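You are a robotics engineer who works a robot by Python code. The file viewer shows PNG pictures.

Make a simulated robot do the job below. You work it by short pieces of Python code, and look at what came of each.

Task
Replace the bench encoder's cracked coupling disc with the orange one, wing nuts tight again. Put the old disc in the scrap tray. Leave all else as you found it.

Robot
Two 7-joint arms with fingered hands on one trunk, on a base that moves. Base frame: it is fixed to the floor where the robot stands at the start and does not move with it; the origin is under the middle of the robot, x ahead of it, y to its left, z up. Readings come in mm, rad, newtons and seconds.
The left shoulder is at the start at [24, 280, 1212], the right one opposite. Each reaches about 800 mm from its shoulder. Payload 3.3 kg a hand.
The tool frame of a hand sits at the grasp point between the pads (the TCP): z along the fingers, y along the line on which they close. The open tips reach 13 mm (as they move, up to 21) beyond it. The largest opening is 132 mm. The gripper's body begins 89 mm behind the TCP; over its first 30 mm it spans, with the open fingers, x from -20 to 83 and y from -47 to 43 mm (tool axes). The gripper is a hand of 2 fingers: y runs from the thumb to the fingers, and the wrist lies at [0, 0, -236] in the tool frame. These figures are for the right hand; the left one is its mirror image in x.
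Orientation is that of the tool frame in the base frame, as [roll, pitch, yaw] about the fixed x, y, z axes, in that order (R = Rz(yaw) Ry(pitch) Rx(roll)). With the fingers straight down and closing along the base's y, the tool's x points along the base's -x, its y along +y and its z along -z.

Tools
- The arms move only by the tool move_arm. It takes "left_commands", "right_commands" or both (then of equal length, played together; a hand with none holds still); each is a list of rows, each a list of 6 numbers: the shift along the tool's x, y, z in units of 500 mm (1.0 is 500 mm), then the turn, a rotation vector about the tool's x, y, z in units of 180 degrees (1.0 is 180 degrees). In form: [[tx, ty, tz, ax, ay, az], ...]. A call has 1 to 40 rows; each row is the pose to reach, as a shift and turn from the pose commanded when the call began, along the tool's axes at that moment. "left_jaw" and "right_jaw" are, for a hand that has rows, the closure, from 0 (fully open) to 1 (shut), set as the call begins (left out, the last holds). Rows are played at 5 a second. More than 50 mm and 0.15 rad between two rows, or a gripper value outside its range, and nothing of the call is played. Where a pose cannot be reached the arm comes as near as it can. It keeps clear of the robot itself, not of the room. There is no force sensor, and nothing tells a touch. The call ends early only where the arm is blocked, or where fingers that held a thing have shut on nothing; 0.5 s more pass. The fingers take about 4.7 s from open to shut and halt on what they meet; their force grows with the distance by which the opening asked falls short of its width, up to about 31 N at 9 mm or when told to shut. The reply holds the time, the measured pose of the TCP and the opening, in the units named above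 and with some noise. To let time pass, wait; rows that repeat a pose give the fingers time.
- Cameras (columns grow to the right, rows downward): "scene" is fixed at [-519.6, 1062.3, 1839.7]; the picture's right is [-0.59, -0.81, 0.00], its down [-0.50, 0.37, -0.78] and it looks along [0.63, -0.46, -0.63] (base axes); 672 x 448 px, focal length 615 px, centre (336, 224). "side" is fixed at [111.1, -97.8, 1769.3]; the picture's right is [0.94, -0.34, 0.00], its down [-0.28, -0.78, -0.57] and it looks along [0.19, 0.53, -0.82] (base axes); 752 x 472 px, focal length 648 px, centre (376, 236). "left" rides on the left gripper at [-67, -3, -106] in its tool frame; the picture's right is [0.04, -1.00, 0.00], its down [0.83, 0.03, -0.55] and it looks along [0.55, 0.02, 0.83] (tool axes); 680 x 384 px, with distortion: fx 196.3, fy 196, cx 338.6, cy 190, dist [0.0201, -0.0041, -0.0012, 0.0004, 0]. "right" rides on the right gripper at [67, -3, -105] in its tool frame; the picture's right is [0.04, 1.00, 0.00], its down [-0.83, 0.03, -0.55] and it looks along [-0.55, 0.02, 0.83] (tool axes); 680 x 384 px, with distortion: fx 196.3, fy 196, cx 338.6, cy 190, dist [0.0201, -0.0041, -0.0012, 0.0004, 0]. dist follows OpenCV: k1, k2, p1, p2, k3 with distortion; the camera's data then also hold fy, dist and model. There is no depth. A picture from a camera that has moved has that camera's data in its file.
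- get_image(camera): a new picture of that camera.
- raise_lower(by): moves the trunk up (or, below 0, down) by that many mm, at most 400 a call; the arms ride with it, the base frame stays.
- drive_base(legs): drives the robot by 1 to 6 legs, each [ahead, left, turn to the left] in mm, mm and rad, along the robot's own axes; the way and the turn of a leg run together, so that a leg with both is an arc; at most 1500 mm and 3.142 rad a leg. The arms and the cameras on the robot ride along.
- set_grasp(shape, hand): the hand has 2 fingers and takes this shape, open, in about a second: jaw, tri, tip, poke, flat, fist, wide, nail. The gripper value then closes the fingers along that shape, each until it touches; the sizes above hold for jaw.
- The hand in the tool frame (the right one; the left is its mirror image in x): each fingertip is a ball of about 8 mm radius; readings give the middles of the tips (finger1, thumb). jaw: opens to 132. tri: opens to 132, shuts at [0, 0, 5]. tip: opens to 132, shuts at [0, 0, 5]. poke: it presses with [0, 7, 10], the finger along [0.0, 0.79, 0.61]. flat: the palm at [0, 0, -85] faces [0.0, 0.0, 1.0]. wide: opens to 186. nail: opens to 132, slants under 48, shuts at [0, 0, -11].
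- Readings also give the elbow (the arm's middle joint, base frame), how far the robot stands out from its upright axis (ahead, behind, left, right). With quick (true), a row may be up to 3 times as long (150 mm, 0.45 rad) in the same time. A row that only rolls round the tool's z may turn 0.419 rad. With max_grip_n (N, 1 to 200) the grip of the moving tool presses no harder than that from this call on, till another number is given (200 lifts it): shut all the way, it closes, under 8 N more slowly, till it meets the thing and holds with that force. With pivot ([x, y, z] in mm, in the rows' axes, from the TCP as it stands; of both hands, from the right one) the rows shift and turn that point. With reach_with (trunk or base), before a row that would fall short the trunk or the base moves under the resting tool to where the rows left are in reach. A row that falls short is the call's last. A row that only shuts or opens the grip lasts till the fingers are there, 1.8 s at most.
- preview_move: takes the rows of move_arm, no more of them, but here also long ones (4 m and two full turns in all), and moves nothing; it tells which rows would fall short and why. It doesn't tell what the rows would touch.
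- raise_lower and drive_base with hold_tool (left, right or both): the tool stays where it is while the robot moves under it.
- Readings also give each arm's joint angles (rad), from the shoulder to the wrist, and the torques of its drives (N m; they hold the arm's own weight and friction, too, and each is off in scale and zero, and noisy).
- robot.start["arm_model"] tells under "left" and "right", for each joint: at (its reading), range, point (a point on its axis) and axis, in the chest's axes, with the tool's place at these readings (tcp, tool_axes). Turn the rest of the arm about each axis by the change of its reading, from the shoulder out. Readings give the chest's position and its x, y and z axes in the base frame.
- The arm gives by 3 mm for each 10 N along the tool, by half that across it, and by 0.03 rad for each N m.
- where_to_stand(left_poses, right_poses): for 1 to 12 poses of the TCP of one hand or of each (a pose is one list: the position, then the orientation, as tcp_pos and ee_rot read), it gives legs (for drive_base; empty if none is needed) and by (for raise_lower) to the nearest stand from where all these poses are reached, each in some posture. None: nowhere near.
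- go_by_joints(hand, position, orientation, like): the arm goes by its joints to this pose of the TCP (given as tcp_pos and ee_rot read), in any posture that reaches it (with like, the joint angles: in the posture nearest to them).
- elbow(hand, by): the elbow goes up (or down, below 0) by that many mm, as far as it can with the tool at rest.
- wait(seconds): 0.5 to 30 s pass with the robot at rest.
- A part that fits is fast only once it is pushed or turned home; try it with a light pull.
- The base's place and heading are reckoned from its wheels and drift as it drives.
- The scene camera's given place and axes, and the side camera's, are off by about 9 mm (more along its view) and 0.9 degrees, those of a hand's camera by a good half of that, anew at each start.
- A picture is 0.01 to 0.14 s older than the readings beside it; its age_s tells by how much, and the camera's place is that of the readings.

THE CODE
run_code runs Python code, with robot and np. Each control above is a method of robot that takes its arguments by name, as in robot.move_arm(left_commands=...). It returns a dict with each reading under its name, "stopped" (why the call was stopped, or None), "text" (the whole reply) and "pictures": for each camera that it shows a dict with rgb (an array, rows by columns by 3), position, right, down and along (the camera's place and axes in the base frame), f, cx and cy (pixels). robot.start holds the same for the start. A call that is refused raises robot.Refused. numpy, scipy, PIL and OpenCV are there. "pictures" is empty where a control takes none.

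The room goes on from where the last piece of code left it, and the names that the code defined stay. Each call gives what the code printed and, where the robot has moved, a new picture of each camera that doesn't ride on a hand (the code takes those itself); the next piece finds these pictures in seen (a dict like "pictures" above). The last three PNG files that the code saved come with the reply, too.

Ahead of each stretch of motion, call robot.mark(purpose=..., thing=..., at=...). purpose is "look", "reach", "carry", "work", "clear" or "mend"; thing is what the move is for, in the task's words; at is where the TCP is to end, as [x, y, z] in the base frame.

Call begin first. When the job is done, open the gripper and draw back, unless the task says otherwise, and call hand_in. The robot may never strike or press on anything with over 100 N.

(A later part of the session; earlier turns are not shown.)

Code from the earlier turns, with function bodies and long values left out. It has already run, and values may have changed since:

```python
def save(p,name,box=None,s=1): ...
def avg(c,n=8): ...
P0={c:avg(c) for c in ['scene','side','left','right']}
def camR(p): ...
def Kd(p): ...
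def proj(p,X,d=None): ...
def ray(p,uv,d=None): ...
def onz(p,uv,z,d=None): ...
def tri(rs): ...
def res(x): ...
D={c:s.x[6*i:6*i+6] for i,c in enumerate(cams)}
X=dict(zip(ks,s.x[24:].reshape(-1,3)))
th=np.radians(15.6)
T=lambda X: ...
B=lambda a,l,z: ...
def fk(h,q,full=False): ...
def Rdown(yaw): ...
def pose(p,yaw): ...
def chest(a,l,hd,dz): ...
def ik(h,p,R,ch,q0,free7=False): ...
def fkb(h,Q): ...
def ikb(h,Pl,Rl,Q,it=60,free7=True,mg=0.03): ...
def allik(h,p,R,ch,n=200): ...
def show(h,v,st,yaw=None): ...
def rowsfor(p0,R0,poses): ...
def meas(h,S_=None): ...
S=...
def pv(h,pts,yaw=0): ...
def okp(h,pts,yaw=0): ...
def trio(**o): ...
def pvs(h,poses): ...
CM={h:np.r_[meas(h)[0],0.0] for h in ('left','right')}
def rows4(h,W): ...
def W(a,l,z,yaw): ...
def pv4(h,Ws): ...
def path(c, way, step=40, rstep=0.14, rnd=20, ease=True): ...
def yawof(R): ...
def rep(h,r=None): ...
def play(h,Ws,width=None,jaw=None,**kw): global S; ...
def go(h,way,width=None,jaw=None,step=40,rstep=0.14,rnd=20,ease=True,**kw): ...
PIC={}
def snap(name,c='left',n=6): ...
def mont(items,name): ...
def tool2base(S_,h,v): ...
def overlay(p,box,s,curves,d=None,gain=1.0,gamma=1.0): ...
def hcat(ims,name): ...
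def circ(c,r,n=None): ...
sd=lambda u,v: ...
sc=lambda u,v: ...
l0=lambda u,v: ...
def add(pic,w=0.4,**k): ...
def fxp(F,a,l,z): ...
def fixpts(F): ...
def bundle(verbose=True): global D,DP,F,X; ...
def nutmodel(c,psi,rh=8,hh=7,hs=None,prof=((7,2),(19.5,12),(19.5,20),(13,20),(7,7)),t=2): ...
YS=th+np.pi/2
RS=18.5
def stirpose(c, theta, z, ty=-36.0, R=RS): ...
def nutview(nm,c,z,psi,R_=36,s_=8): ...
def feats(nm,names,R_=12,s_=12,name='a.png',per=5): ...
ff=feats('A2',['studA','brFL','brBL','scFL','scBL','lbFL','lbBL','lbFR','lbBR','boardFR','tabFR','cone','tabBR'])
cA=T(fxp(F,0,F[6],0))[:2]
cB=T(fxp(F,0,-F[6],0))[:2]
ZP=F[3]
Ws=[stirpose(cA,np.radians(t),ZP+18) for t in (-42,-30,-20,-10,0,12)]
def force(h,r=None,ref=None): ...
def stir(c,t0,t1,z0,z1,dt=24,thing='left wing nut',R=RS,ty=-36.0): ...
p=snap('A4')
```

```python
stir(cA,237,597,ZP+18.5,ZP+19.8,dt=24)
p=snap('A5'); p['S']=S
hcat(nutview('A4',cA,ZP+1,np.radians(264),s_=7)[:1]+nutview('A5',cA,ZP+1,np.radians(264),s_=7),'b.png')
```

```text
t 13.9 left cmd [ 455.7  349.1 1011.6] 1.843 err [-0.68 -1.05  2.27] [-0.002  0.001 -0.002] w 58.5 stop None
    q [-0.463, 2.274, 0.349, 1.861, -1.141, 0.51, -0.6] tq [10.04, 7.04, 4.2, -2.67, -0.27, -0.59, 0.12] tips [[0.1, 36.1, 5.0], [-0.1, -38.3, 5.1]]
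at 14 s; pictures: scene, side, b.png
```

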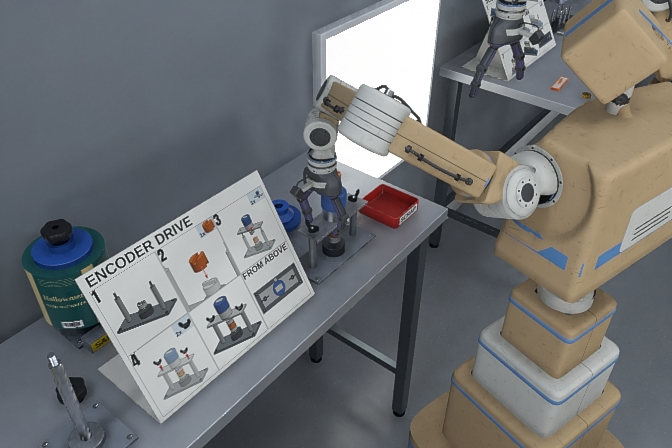

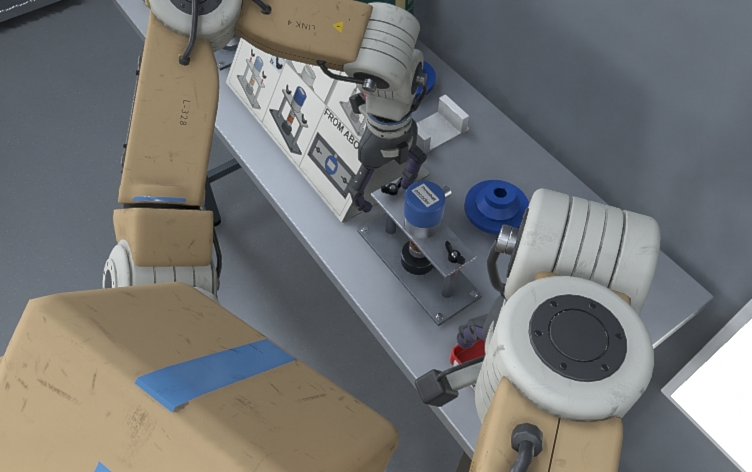

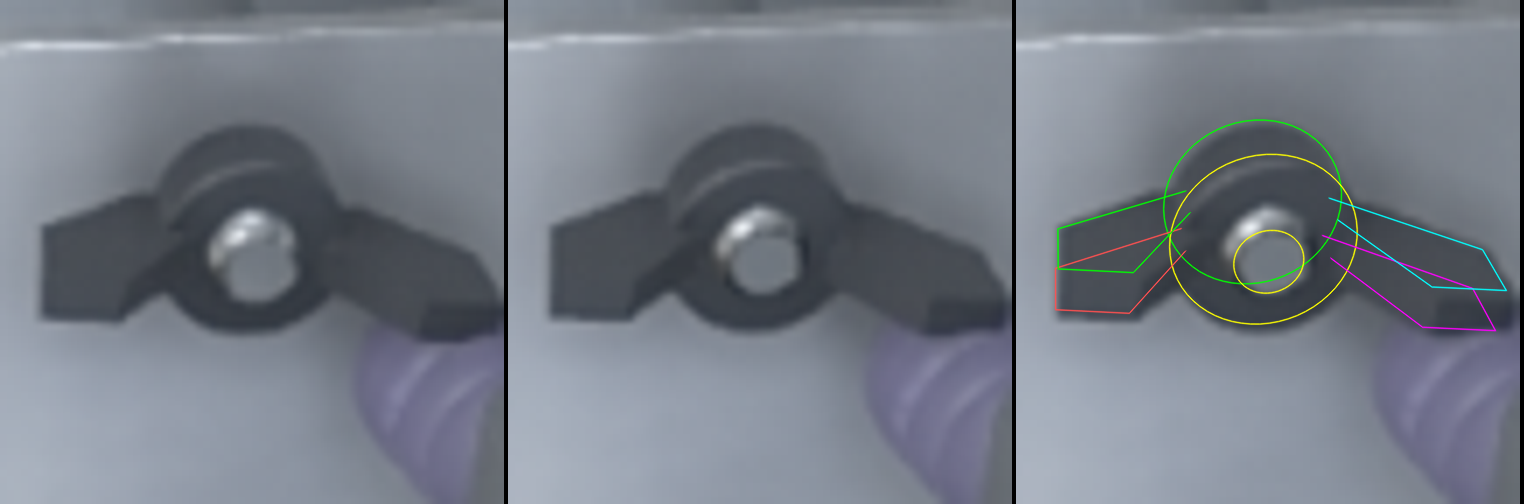

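```python
from scipy.ndimage import map_coordinates, gaussian_filter1d
def samp(p,Xs):
    uv=proj(p,Xs,D[p['cam']]); return map_coordinates(p['rgb'].mean(2),[uv[:,1]-.5,uv[:,0]-.5],order=3)
def nuth(nm,c):
    p=PIC[nm]; top=B(c[0],c[1],ZP+F[7]); v=np.array(p['position'])-top; tn=np.hypot(*v[:2])/v[2]; u=np.r_[v[:2]/np.hypot(*v[:2]),0]; n=np.cross(u,[0,0,1.])
    s=np.arange(-16,22,.05); I=np.mean([samp(p,top+s[:,None]*u+k*n) for k in (-.8,0,.8)],0); g=gaussian_filter1d(I,6,order=1)
    def pk(lo,hi,sg): m=(s>lo)&(s<hi); return s[m][np.argmax(sg*g[m])]
    far,st,near=pk(-15,-3.5,-1),pk(-5,-1.5,1),pk(8,20,1)
    print(nm,'far %.2f stud %.2f near %.2f'%(far,st,near),'h_far %.2f h_near %.2f'%(-(far-st)/(tn+.05),-(near-st-12)/(tn-.1)+13.6))
nuth('A4',cA); nuth('A5',cA)
stir(cA,237,597,ZP+19.3,ZP+20.3,dt=30)
p=snap('A6'); p['S']=S; nuth('A6',cA)
hcat(nutview('A5',cA,ZP+1,np.radians(264),s_=7)[:1]+nutview('A6',cA,ZP+3.4,np.radians(264),s_=7),'b.png')
```

```text
A4 far -7.25 stud -3.65 near 13.55 h_far 6.26 h_near 1.36
A5 far -7.60 stud -3.25 near 13.40 h_far 7.63 h_near 2.53
t 16.8 left cmd [ 455.7  349.1 1012.1] 1.843 err [-0.9  -1.09  1.57] [-0.002  0.003  0.001] w 58.0 stop None
    q [-0.457, 2.281, 0.335, 1.864, -1.127, 0.513, -0.593] tq [10.09, 6.69, 4.19, -2.71, -0.26, -0.61, 0.11] tips [[0.1, 36.1, 5.0], [-0.1, -38.7, 4.7]]
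A6 far -8.20 stud -3.20 near 13.00 h_far 8.76 h_near 3.62
at 17 s; pictures: scene, side, b.png
```

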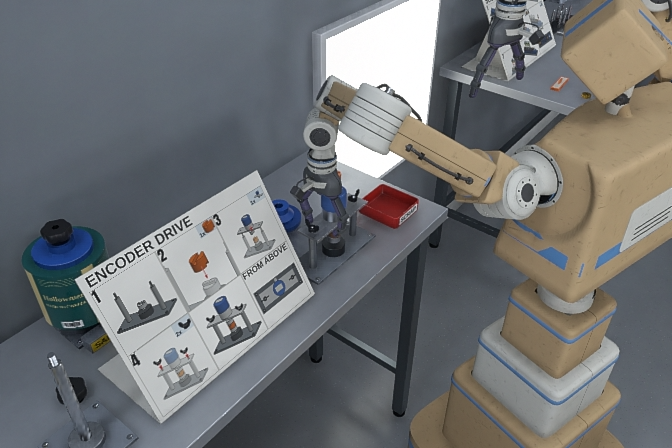

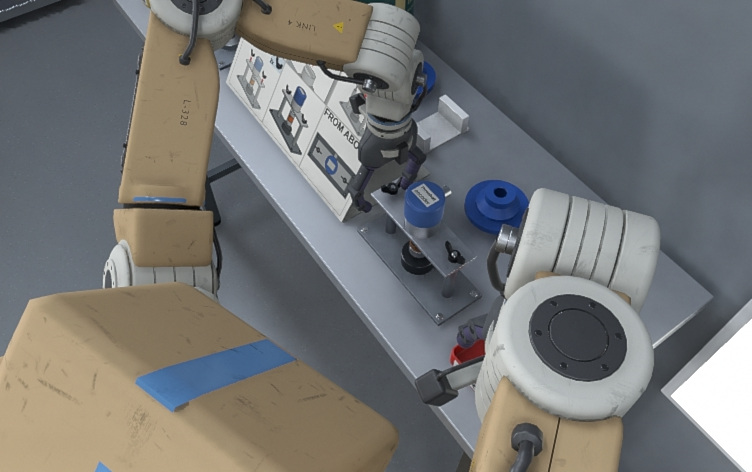

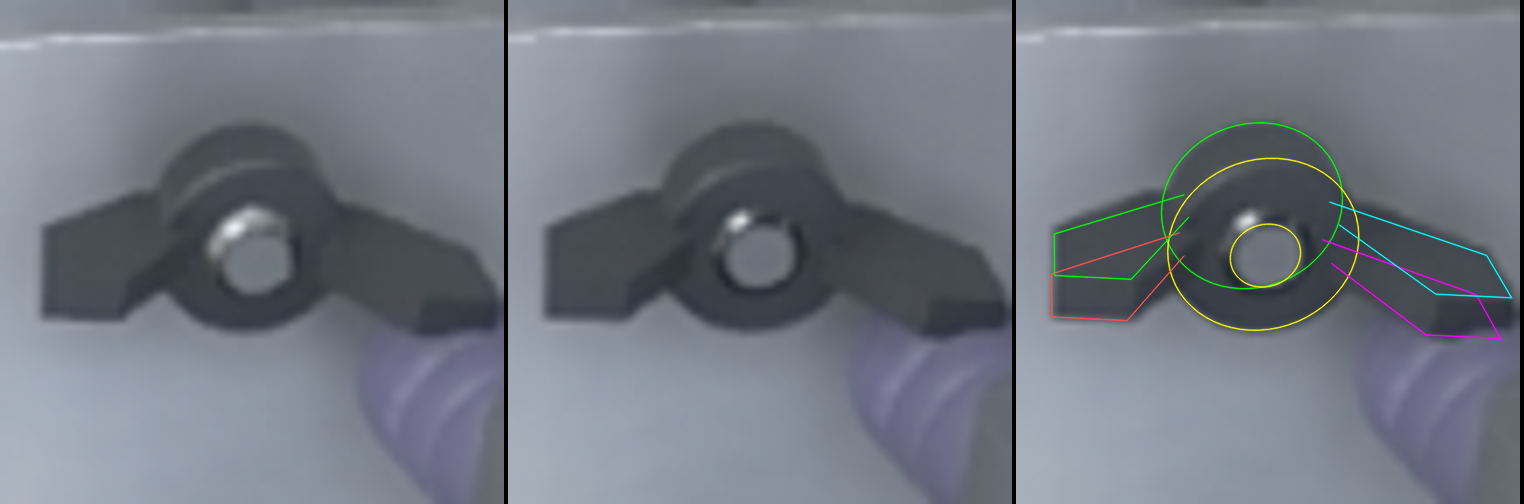

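```python
nA=2.73; last=['A6']
for k in range(2):
    z=CM['left'][2]; stir(cA,237,597,z,z+1.25,dt=30); nA+=1
    nm='At%d'%nA; p=snap(nm); p['S']=S; nuth(nm,cA); last.append(nm)
    if S['left_joint torques'][6]<0.06: break
print(nA)
hcat([nutview(n,cA,ZP+4,0,s_=7)[0] for n in last],'b.png')
```

```text
t 19.6 left cmd [ 455.7  349.1 1013.4] 1.843 err [-0.38 -1.44  1.32] [-0.002  0.003 -0.002] w 58.5 stop None
    q [-0.463, 2.279, 0.347, 1.859, -1.138, 0.513, -0.599] tq [10.08, 6.81, 4.2, -2.69, -0.27, -0.55, 0.11] tips [[0.1, 36.1, 5.0], [0.1, -38.7, 5.3]]
At3 far -8.15 stud -2.25 near 13.30 h_far 10.41 h_near 5.08
t 22.4 left cmd [ 455.7  349.1 1014.6] 1.843 err [-2.01  0.15  1.77] [-0.001  0.003  0.002] w 56.3 stop None
    q [-0.452, 2.286, 0.332, 1.864, -1.127, 0.52, -0.593] tq [9.8, 6.78, 4.29, -2.23, -0.08, -0.08, 0.06] tips [[0.1, 36.1, 5.0], [0.4, -36.1, 5.0]]
At4 far -9.25 stud -3.20 near 12.40 h_far 10.83 h_near 4.79
4.73
at 22 s; pictures: scene, side, b.png
```

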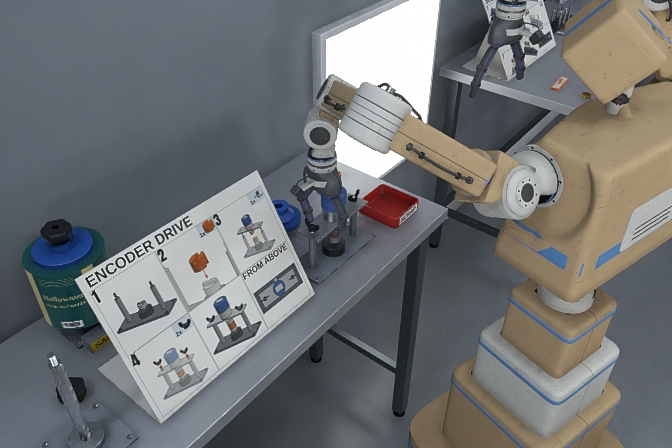

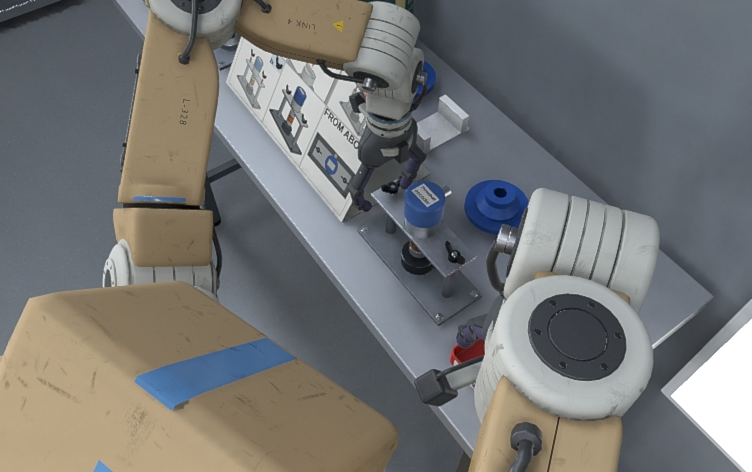

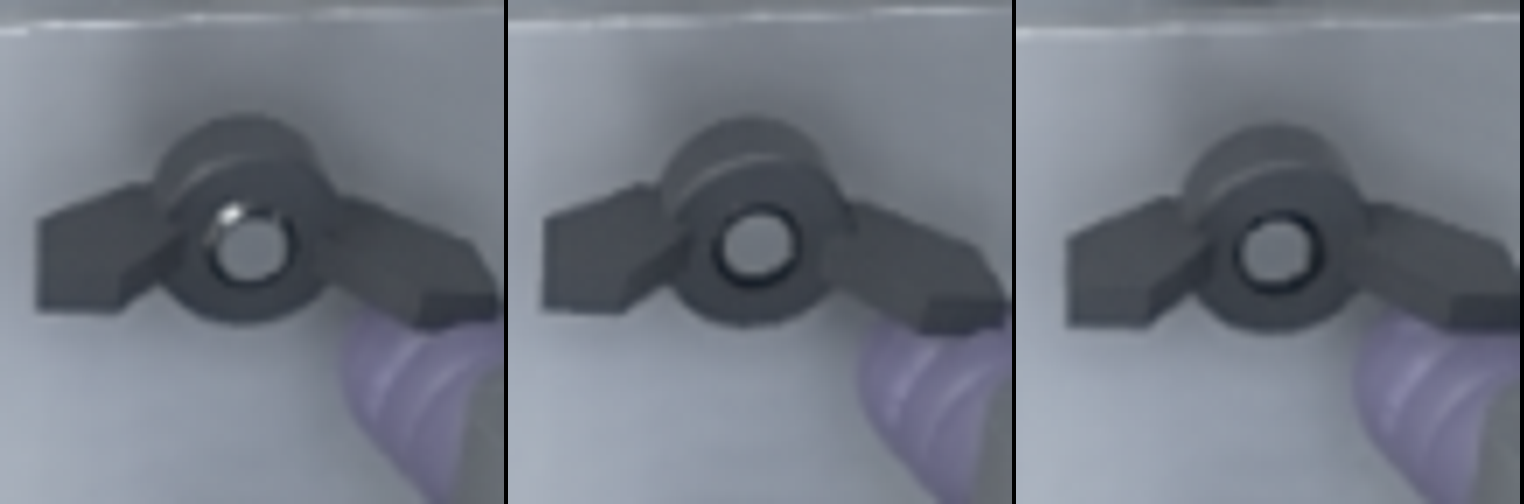

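```python
w=W(cA[0]+0.3,cA[1]+0.5,ZP+24.7,YS-0.02)
robot.mark(purpose='reach',thing='left wing nut',at=w[:3].tolist())
go('left',[W(475,348.5,ZP+24.3,YS),w],step=12,rnd=5)
p=snap('A7'); p['S']=S
def tipc(p,h='left'):
    return [circ(t,8,t-p['position']) for t in tool2base(p['S'],h,p['S'][h+'_fingertips'])]
print([T(t) for t in tool2base(S,'left',S['left_fingertips'])])
hcat(nutview('A7',cA,ZP+5,np.radians(268),R_=70,s_=5),'b.png')
```

```text
t 23.5 left cmd [ 476.5  359.2 1016.5] 1.823 err [-2.29 -0.07  1.27] [ 0.002 -0.001 -0.002] w 56.3 stop None
    q [-0.503, 2.325, 0.314, 1.745, -1.105, 0.56, -0.688] tq [10.55, 6.56, 4.39, -2.38, 0.06, -0.1, 0.05] tips [[0.1, 36.1, 5.0], [0.4, -36.1, 5.0]]
[array([ 438.147,  359.781, 1012.778]), array([ 510.324,  357.931, 1012.821])]
at 24 s; pictures: scene, side, b.png
```

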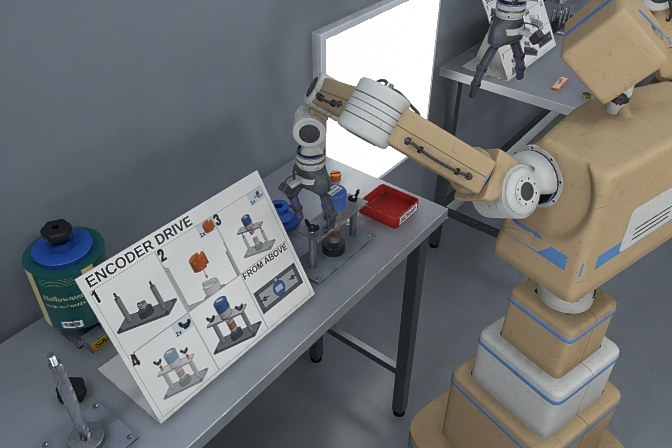

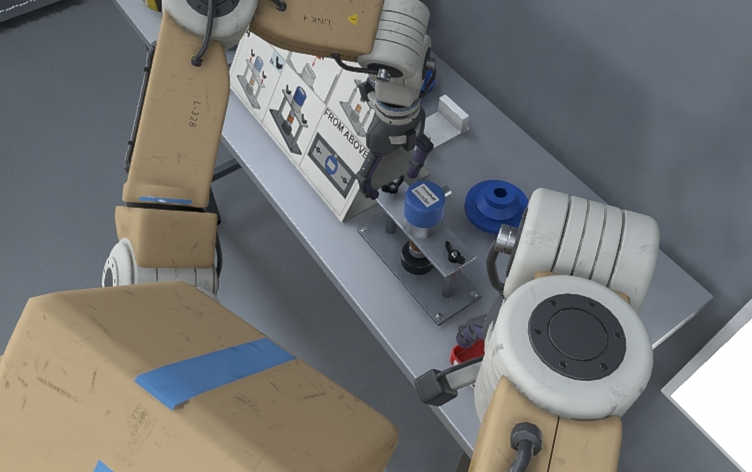

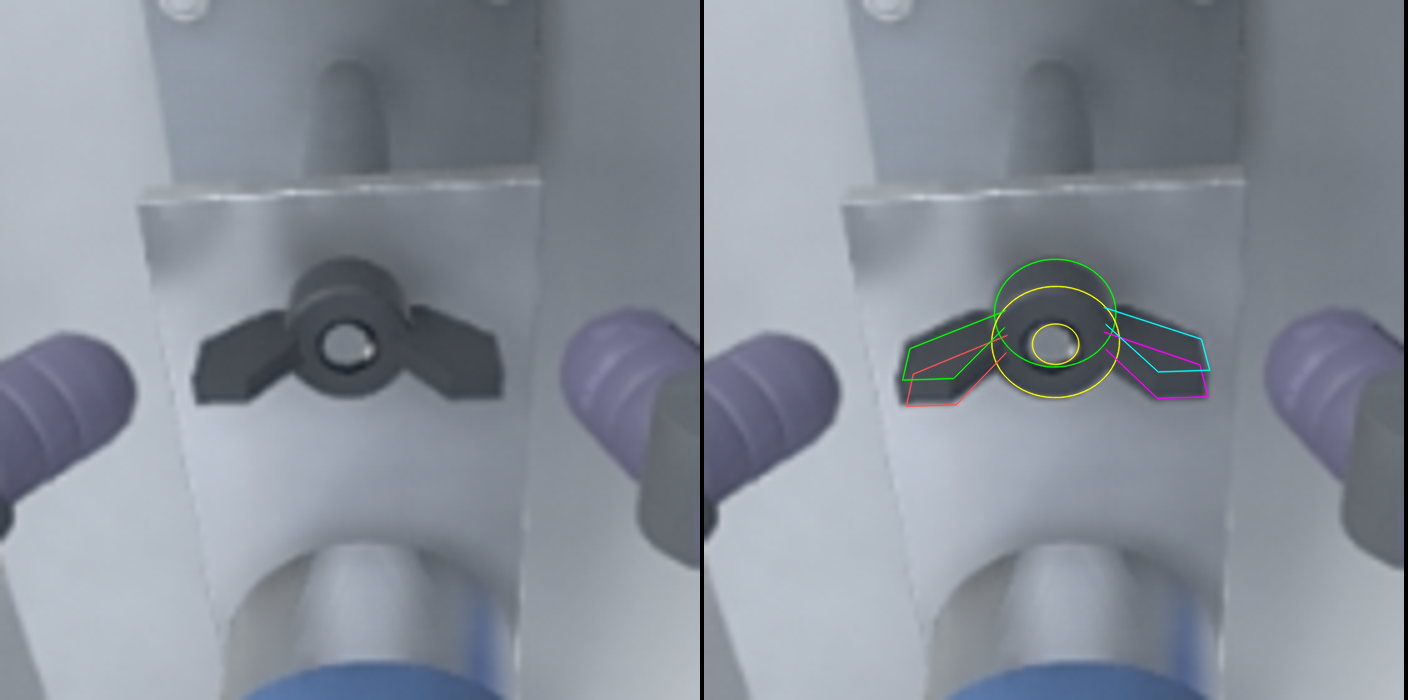

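```python
def handeye(h):
    p=robot.start['pictures'].get(h) or P0[h]; t,R=meas(h,robot.start); return R.T@(np.array(p['position'])-t),R.T@camR(p)
HE={h:handeye(h) for h in ('left','right')}; print(HE['left'][0],HE['right'][0])
def tcp_of(p):
    t,Rc=HE[p['cam']]; R=camR(p)@Rc.T; return np.array(p['position'])-R@t,R
for n in ['A1','A2','A4','A5','A6','At3','At4','A7']: print(n,T(tcp_of(PIC[n])[0]-PIC[n]['CM']['left'][:3]).round(2),T(meas('left',PIC[n]['S'])[0]-PIC[n]['CM']['left'][:3]).round(2))
print([robot.get_image(camera='left')['pictures']['left']['position'] for _ in range(4)])
robot.mark(purpose='reach',thing='left wing nut',at=CM['left'][:3].tolist())
play('left',[CM['left']],jaw=1,max_grip_n=9)
p=snap('A8'); p['S']=S
hcat(nutview('A8',cA,ZP+5,np.radians(268),R_=70,s_=5),'b.png')
```

```text
[ -68.212   -2.522 -104.962] [  65.799   -2.497 -106.796]
A1 [ 0.31 -1.32  1.77] [-0.03  0.21  1.9 ]
A2 [-0.03 -2.56  1.2 ] [-0.27 -0.18  1.51]
A4 [ 0.1  -3.24  0.77] [-0.91  0.37  0.37]
A5 [ 0.08 -2.31  2.06] [-0.68 -1.05  2.27]
A6 [-0.2  -2.39  1.22] [-0.9  -1.09  1.57]
At3 [ 0.26 -2.1   1.36] [-0.38 -1.44  1.32]
At4 [-0.44 -2.08  1.8 ] [-2.01  0.15  1.77]
A7 [-1.18 -2.82  0.8 ] [-2.29 -0.07  1.27]
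[array([ 347.6,  537.3, 1122.6]), array([ 347.6,  537.3, 1122.6]), array([ 347.6,  537.3, 1122.6]), array([ 347.6,  537.3, 1122.6])]
t 25.1 left cmd [ 476.5  359.2 1016.5] 1.823 err [-2.1  -0.13  1.17] [ 0.002 -0.003 -0.002] w 35.9 stop None
    q [-0.503, 2.325, 0.314, 1.745, -1.105, 0.559, -0.686] tq [10.37, 6.44, 4.16, -2.23, -0.15, 0.08, 0.03] tips [[0.4, 25.8, 4.9], [1.3, -26.1, 4.2]]
at 25 s; pictures: scene, side, b.png
```

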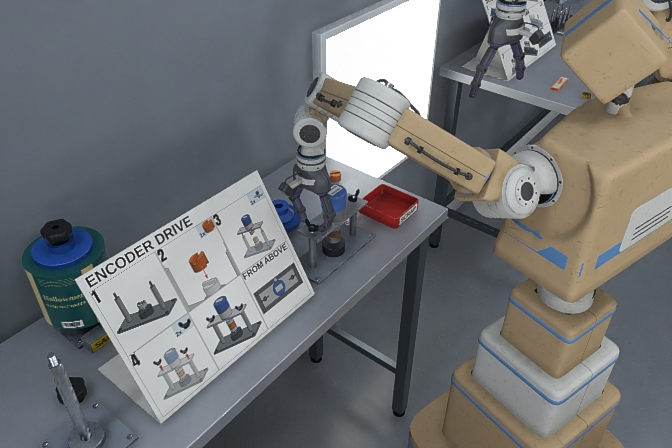

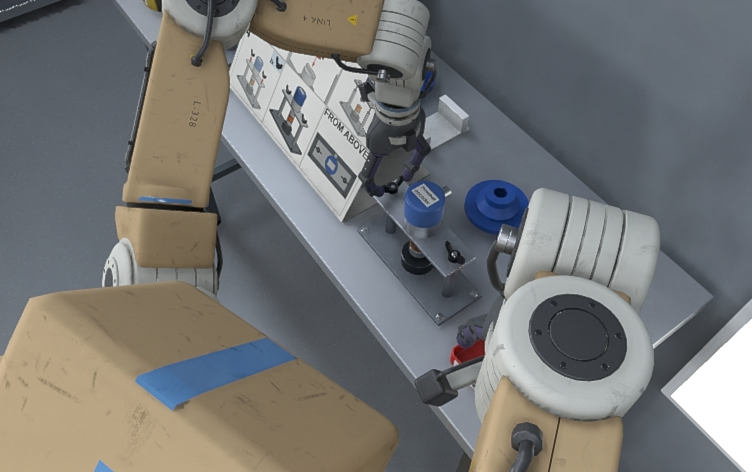

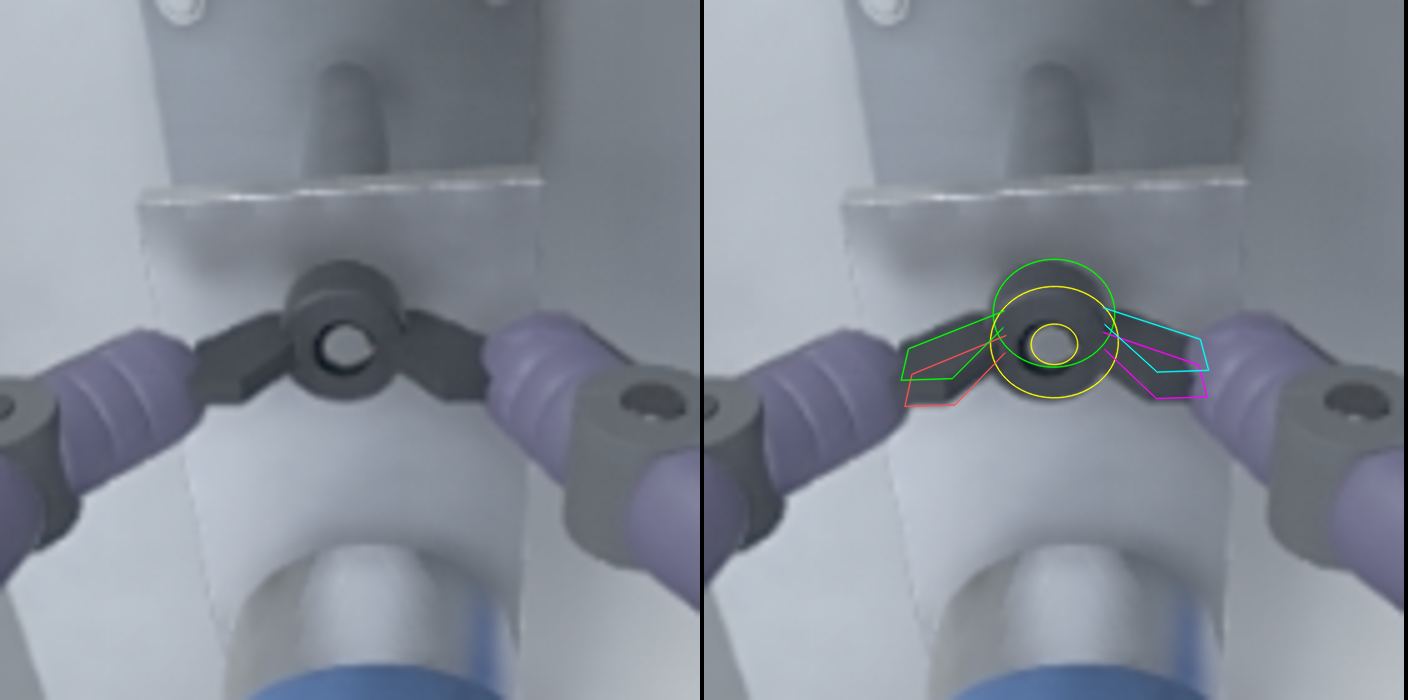

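```python
GA=CM['left'].copy()
YD=th+np.radians(140)
robot.mark(purpose='carry',thing='left wing nut',at=B(394,340,903).tolist())
play('left',[GA+[0,0,4,0],GA+[0,0,11,0],GA+[0,0,20,0]])
p=snap('A9'); p['S']=S
hcat([overlay(PIC[n],(270,110,410,250),5,[],gamma=.6) for n in ('A8','A9')],'b.png')
```

```text
t 26.2 left cmd [ 476.5  359.2 1036.5] 1.823 err [-1.04 -1.56  2.07] [ 0.002 -0.003 -0.002] w 36.1 stop None
    q [-0.463, 2.353, 0.309, 1.724, -1.136, 0.611, -0.709] tq [9.62, 7.44, 4.04, -2.99, 0.01, 0.04, -0.02] tips [[0.4, 25.8, 4.9], [0.4, -25.0, 3.8]]
at 26 s; pictures: scene, side, b.png
```

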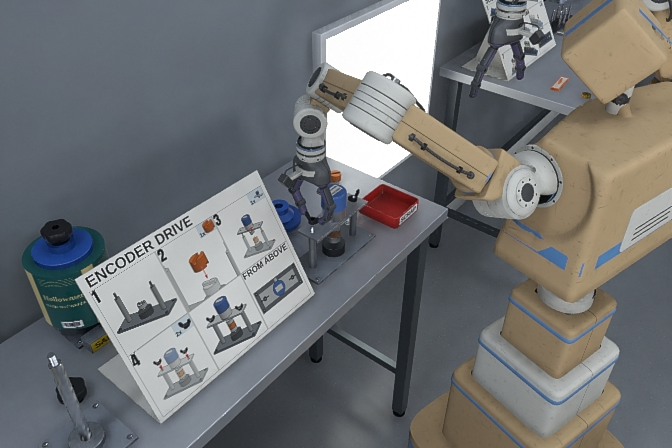

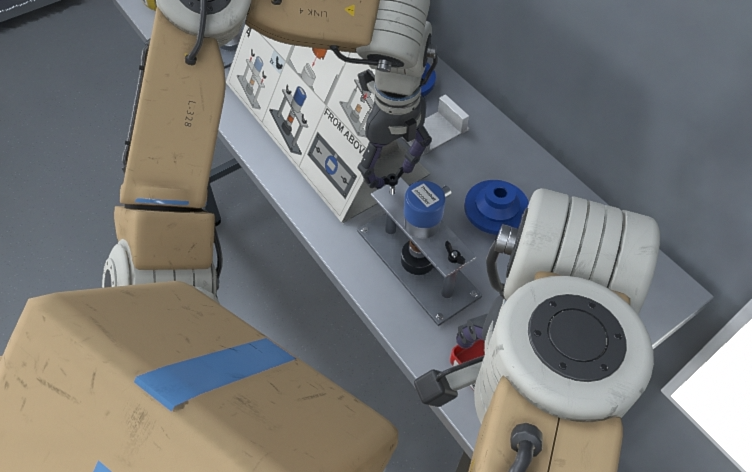

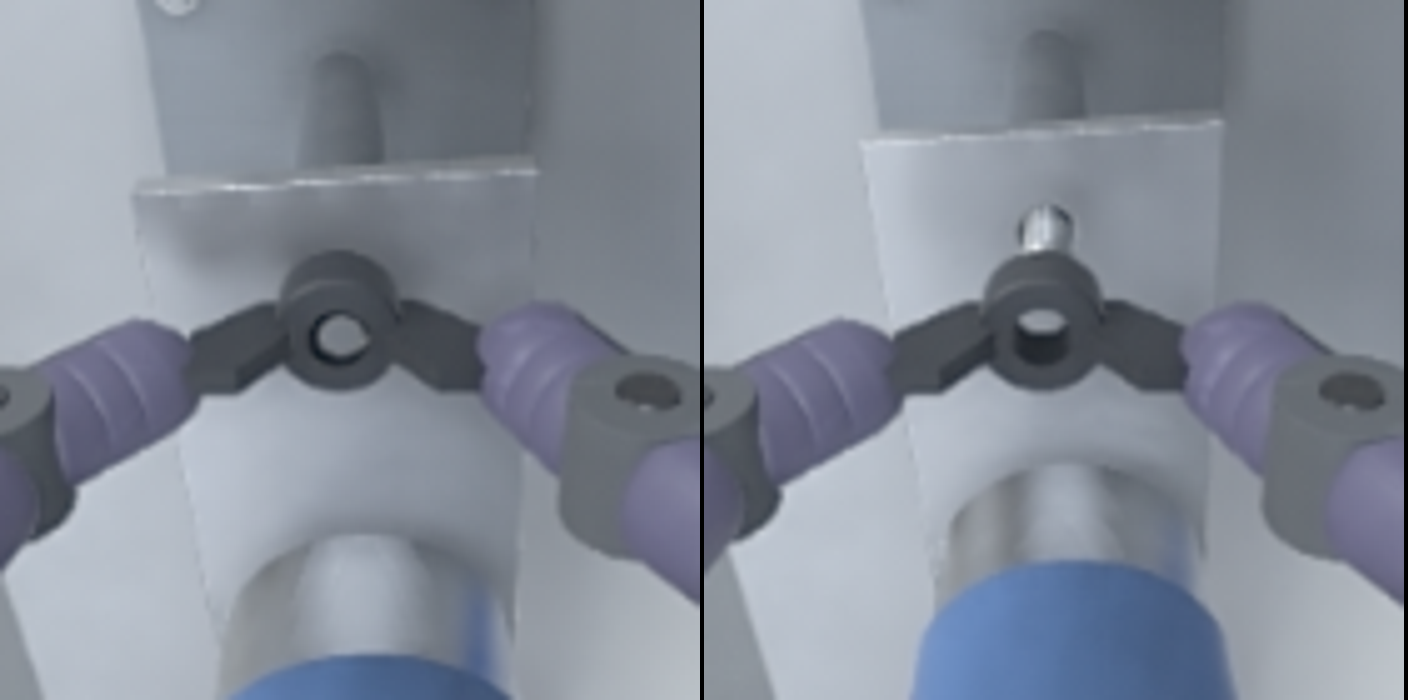

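```python
way=[W(394,345,1036,YD-0.2),W(394,340,918,YD)]; pv4('left',way)
go('left',way,rnd=25,step=35)
p=snap('A10'); p['S']=S; save(p,'a.png',None,2)
```

```text
every row is in reach
t 28.7 left cmd [394. 340. 918.] 2.716 err [-1.15  0.19  1.9 ] [-0.002  0.004 -0.   ] w 36.1 stop None
    q [-0.571, 2.133, 0.264, 2.173, -0.991, 0.166, 0.468] tq [7.98, 6.97, 4.51, -1.3, -0.12, 0.06, 0.03] tips [[0.4, 25.8, 4.9], [0.4, -25.0, 3.8]]
at 29 s; pictures: scene, side, a.png
```

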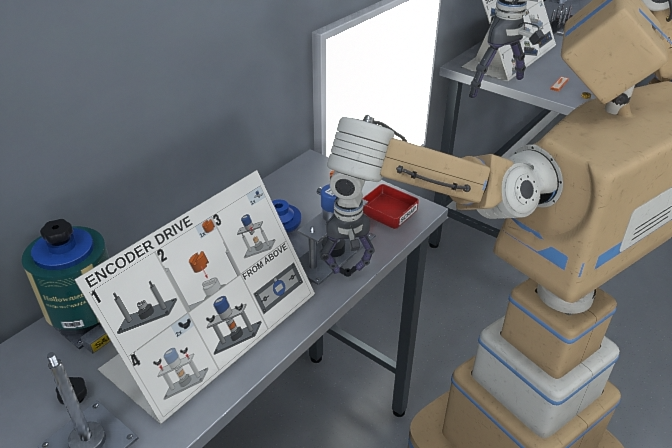

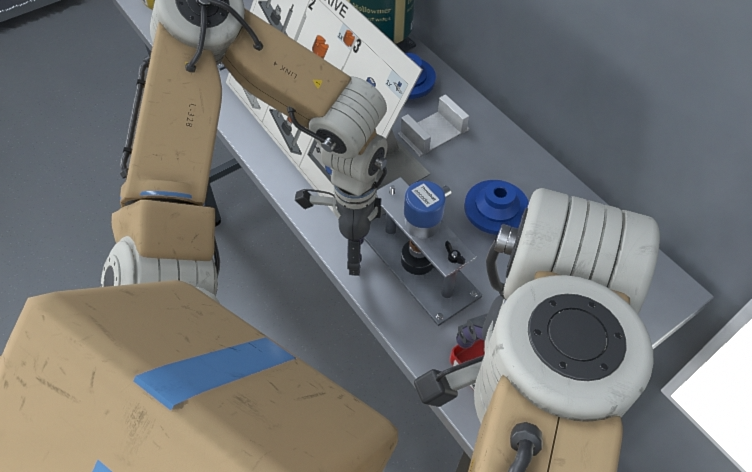

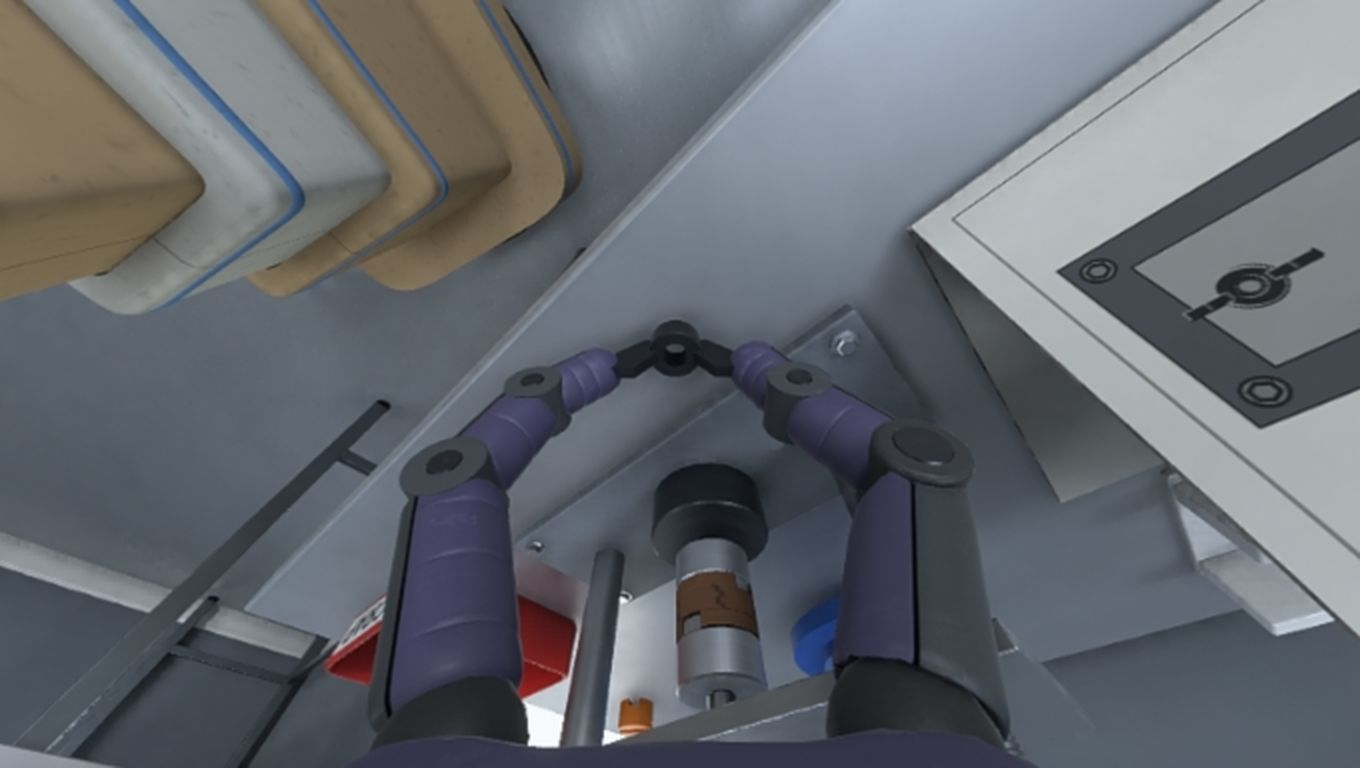

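```python
ff=feats('A10',['scFL','scFR','scBR','boardFR','tabFR'],name='a.png')
hcat([overlay(PIC['A10'],(300,220,400,384),7,[],gamma=.7),overlay(PIC['A10'],(395,100,475,200),9,[],gamma=.8)],'b.png')
def edgepts(p,uv0,uv1,n=12,w=4,sg=0):
    uv0=np.array(uv0,float);uv1=np.array(uv1,float); d=(uv1-uv0)/np.linalg.norm(uv1-uv0); nn=np.array([-d[1],d[0]]); s=np.arange(-w,w,.05); out=[]
    for t in np.linspace(0,1,n):
        c=uv0+t*(uv1-uv0); I=np.mean([map_coordinates(p['rgb'].mean(2),[c[1]+k*d[1]+s*nn[1]-.5,c[0]+k*d[0]+s*nn[0]-.5],order=3) for k in range(-3,4)],0)
        g=gaussian_filter1d(I,8,order=1); out.append(c+nn*s[np.argmax(np.abs(g) if sg==0 else sg*g)])
    return np.array(out)
for nm,a,b,w in (('A10',(415,4),(275,158),2),('A1',(20,201),(220,194),4),('A2',(219,8),(243,92),4),('0left',(150,174),(350,108),4)):
    e=edgepts(PIC[nm],a,b,w=w)
    print(nm,[(z,np.median([T(onz(PIC[nm],uv,z,D['left']+DP.get(nm,0))) for uv in e],0)[:2].round(1)) for z in (876,882,888)])
```

```text
A10 [(876, array([354.8, 379.5])), (882, array([354.4, 379.7])), (888, array([353.9, 379.9]))]
A1 [(876, array([352.4, 758.9])), (882, array([356.4, 750.6])), (888, array([360.4, 742.3]))]
A2 [(876, array([352.2, 448.1])), (882, array([354.8, 447.9])), (888, array([357.5, 447.6]))]
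0left [(876, array([352.4, 497.4])), (882, array([353.7, 494.1])), (888, array([354.9, 490.9]))]
at 29 s; pictures: a.png, b.png
```

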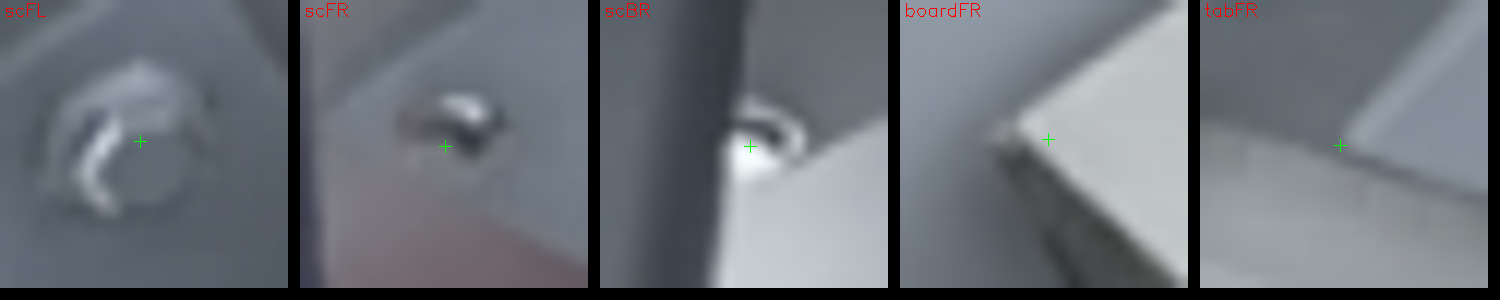

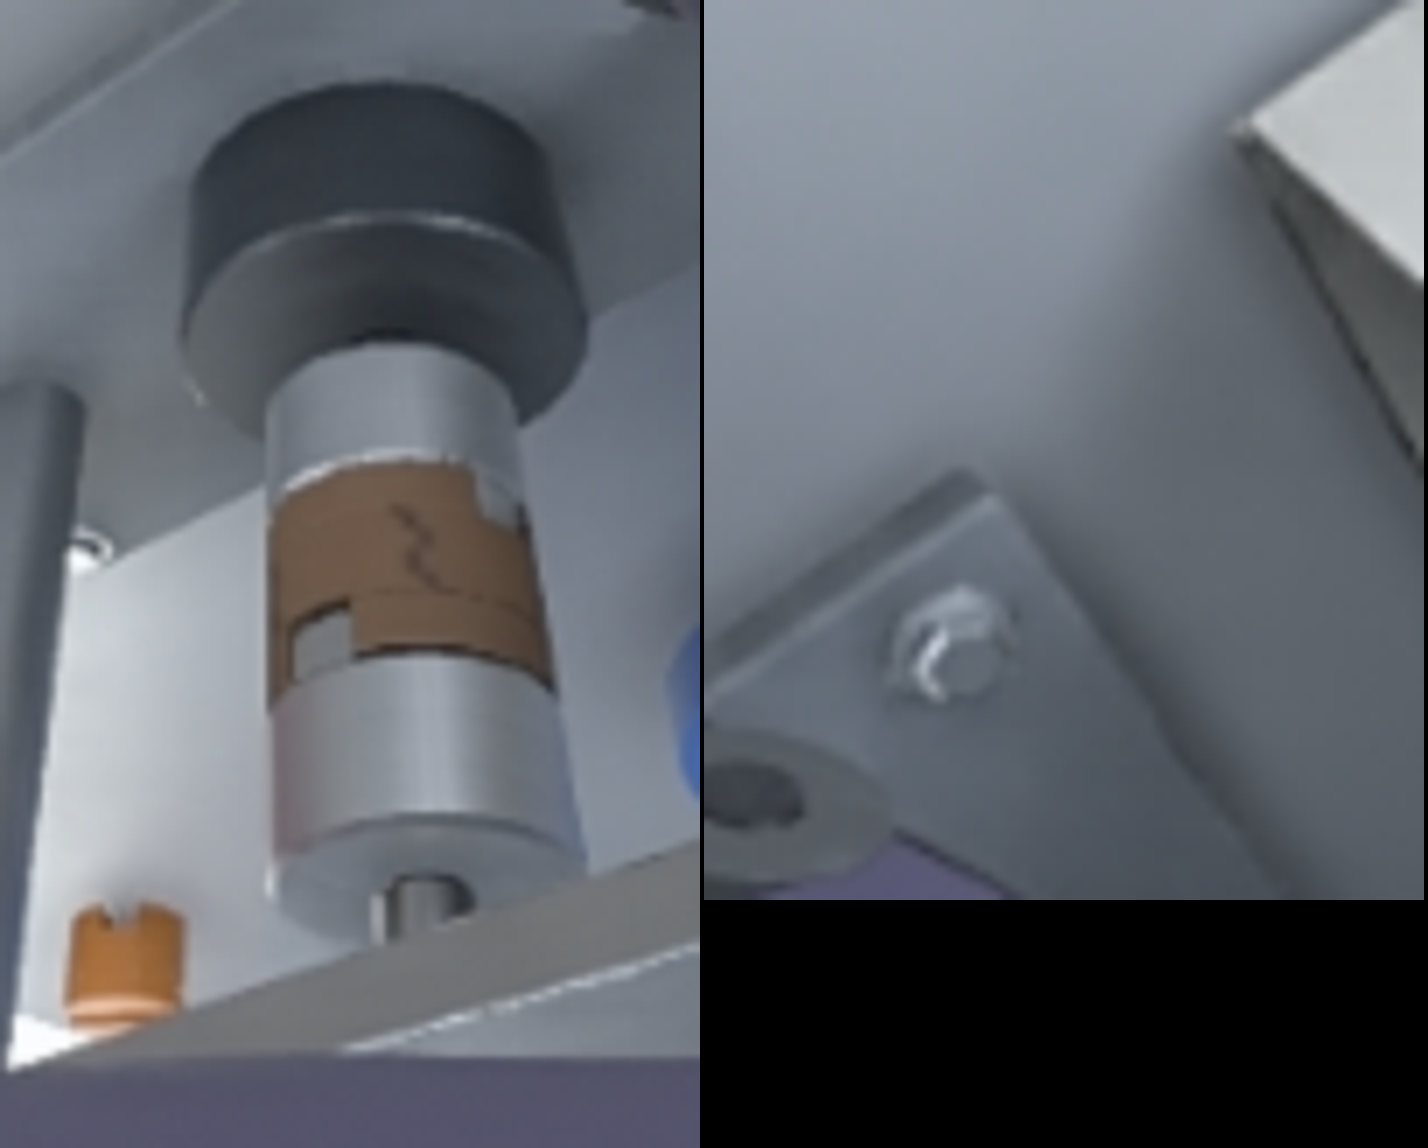

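```python
add('A10',0.4,**dict(ff(*q) for q in [(150,172),(447,158),(748,163)]))
add('A10',0.7,**dict(ff(*q) for q in [(1015,125),(1348,146)]))
b2=lambda u,v:(395+(u-704)/9,100+v/9); b1=lambda u,v:(300+u/7,220+v/7)
add('A10',0.4,bpFL=b2(992,494)); add('A2',0.5,bpFL=(316.6,107.9)); add('0left',0.7,bpFL=l0(456,489))
bundle()
cA=T(fxp(F,0,F[6],0))[:2]; cB=T(fxp(F,0,-F[6],0))[:2]; ZP=F[3]; print(cA,cB,ZP)
def dd(nm): return D[PIC[nm]['cam']]+DP.get(nm,0)
def zat(nm,uv,xy):
    c,v=ray(PIC[nm],uv,dd(nm)); t=(xy[:2]-c[:2])@v[:2]/(v[:2]@v[:2]); return (c+t*v)[2]
print('plate bottom',zat('A10',b2(963,467),X['bpFL']),'top',zat('A10',b2(992,494),X['bpFL']))
def oncyl(nm,uv,c0,r):
    c,v=ray(PIC[nm],uv,dd(nm)); o=c[:2]-c0[:2]; A=v[:2]@v[:2]; b=o@v[:2]; t=(-b-np.sqrt(max(0,b*b-A*(o@o-r*r))))/A; P_=T(c+t*v-np.r_[c0[:2],0]); return round(np.degrees(np.arctan2(P_[1],P_[0])),1),round(P_[2],1)
def offs(nm,uv,c0):
    c,v=ray(PIC[nm],uv,dd(nm)); o=c0[:2]-c[:2]; return (v[0]*o[1]-v[1]*o[0])/np.hypot(*v[:2])
C=fxp(F,0,0,0)
print('disc sil',offs('A10',b1(270,620),C),offs('A10',b1(540,610),C),'knob',offs('A10',b1(187,260),C),offs('A10',b1(570,240),C))
for n,uv in dict(lowhub_bot=(390,342),disc_bot=(400,461),slot_top=(400,590),disc_top=(410,648),uphub_bot=(410,657),uphub_top=(420,815),lt1=(476,490),lt2=(521,515),ut1=(294,660),ut2=(354,630),us1=(288,660),us2=(355,610)).items(): print(n,oncyl('A10',b1(*uv),C,12.5))
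print('knob',oncyl('A10',b1(380,82),C,25),oncyl('A10',b1(385,218),C,25))
print('new disc base',T(onz(PIC['A10'],b1(127,900),881,dd('A10'))))
```

```text
{'a': (475.808, 0.37), 'l': (283.947, 0.35), 'phi': (-0.008, 0.0), 'zp': (992.19, 0.87), 'hl': (91.324, 0.27), 'hw': (28.447, 0.14), 'sl': (74.692, 0.26), 'hs': (13.606, 0.35), 'ze': (9.745, nan), 'zs': (891.093, 1.05), 'sa': (34.882, 0.19), 'sll': (99.723, 0.34)}
{'scene': array([ 1.226, -3.479,  3.01 ,  0.013,  0.001, -0.005]), 'side': array([  3.434,  -0.476, -12.958,   0.004,   0.013,   0.001]), 'left': array([ 0.516, -1.232, -1.48 , -0.   ,  0.   ,  0.006]), 'right': array([  4.078,   0.869, -11.291,  -0.01 ,   0.   ,  -0.001])}
{'boardFR': [419.9, 422.4, 886.0], 'bpFL': [432.9, 393.4, 885.6], 'cone': [646.7, 285.4, 941.2], 'disc': [666.2, 35.6, 901.0], 'lbBL': [486.8, 301.8, 1061.7], 'lbBR': [486.8, 265.9, 1061.7], 'lbFL': [464.9, 301.5, 1061.4], 'lbFR': [464.7, 265.7, 1061.7], 'tabBR': [817.4, -37.2, 887.8], 'tabFR': [351.1, -38.0, 879.2]}
bad [('0side', 'lbBL', [1.9, -0.5]), ('0side', 'lbBR', [0.2, 1.1]), ('0side', 'scFL', [2.5, -0.8]), ('A10', 'scFL', [-0.3, -1.1]), ('A10', 'boardFR', [1.4, 0.8]), ('A1', 'kn', [-2.4, 1.8])]
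[476.374 358.636] [475.243 209.257] 992.1899969848547
plate bottom 879.3628078076782 top 885.6444242771993
disc sil 15.55898545892536 -15.075501311879892 knob 27.466464209128745 -27.29331225840276
lowhub_bot (np.float64(139.7), np.float64(918.9))
disc_bot (np.float64(139.6), np.float64(934.5))
slot_top (np.float64(144.9), np.float64(948.8))
disc_top (np.float64(142.2), np.float64(954.6))
uphub_bot (np.float64(142.6), np.float64(955.4))
uphub_top (np.float64(143.7), np.float64(969.2))
lt1 (np.float64(95.3), np.float64(936.0))
lt2 (np.float64(57.8), np.float64(935.2))
ut1 (np.float64(-131.7), np.float64(950.0))
ut2 (np.float64(169.6), np.float64(952.0))
us1 (np.float64(-131.9), np.float64(950.0))
us2 (np.float64(168.5), np.float64(950.0))
knob (np.float64(137.7), np.float64(886.3)) (np.float64(139.8), np.float64(909.9))
new disc base [644.902  56.096 881.   ]
at 29 s; pictures: none, as the robot has not moved
```

```python
for n,uv in dict(lowhub_bot=(390,342),disc_bot=(400,461),slot_top=(400,590),disc_top=(410,648),uphub_bot=(410,657),uphub_top=(420,815),lt1=(476,490),lt2=(521,515),ut1=(294,660),ut2=(354,630),us1=(288,660),us2=(355,610)).items(): print(n,np.array(oncyl('A10',b1(*uv),C,15.2)))
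robot.mark(purpose='carry',thing='left wing nut',at=B(394,340,898).tolist())
play('left',[W(394,340,z,YD) for z in (908,901,898)])
p=snap('A11'); p['S']=S
hcat([overlay(PIC[n],(270,110,410,250),5,[],gamma=.6) for n in ('A10','A11')],'b.png')
```

```text
lowhub_bot [140.3 920.8]
disc_bot [140.2 936.1]
slot_top [144.5 950.1]
disc_top [142.3 955.8]
uphub_bot [142.6 956.7]
uphub_top [143.5 970.2]
lt1 [106.5 938.2]
lt2 [ 73.8 937.5]
ut1 [-163.7  953.7]
ut2 [164.1 953.4]
us1 [-158.8  953.1]
us2 [163.2 951.5]
t 29.7 left cmd [394. 340. 898.] 2.716 err [-0.96 -0.28  2.6 ] [-0.002  0.004 -0.   ] w 35.9 stop None
    q [-0.648, 2.131, 0.267, 2.152, -0.946, 0.117, 0.457] tq [8.67, 5.89, 3.59, -0.69, -0.04, -0.2, 0.04] tips [[0.4, 25.8, 4.9], [0.4, -25.0, 3.8]]
at 30 s; pictures: scene, side, b.png
```

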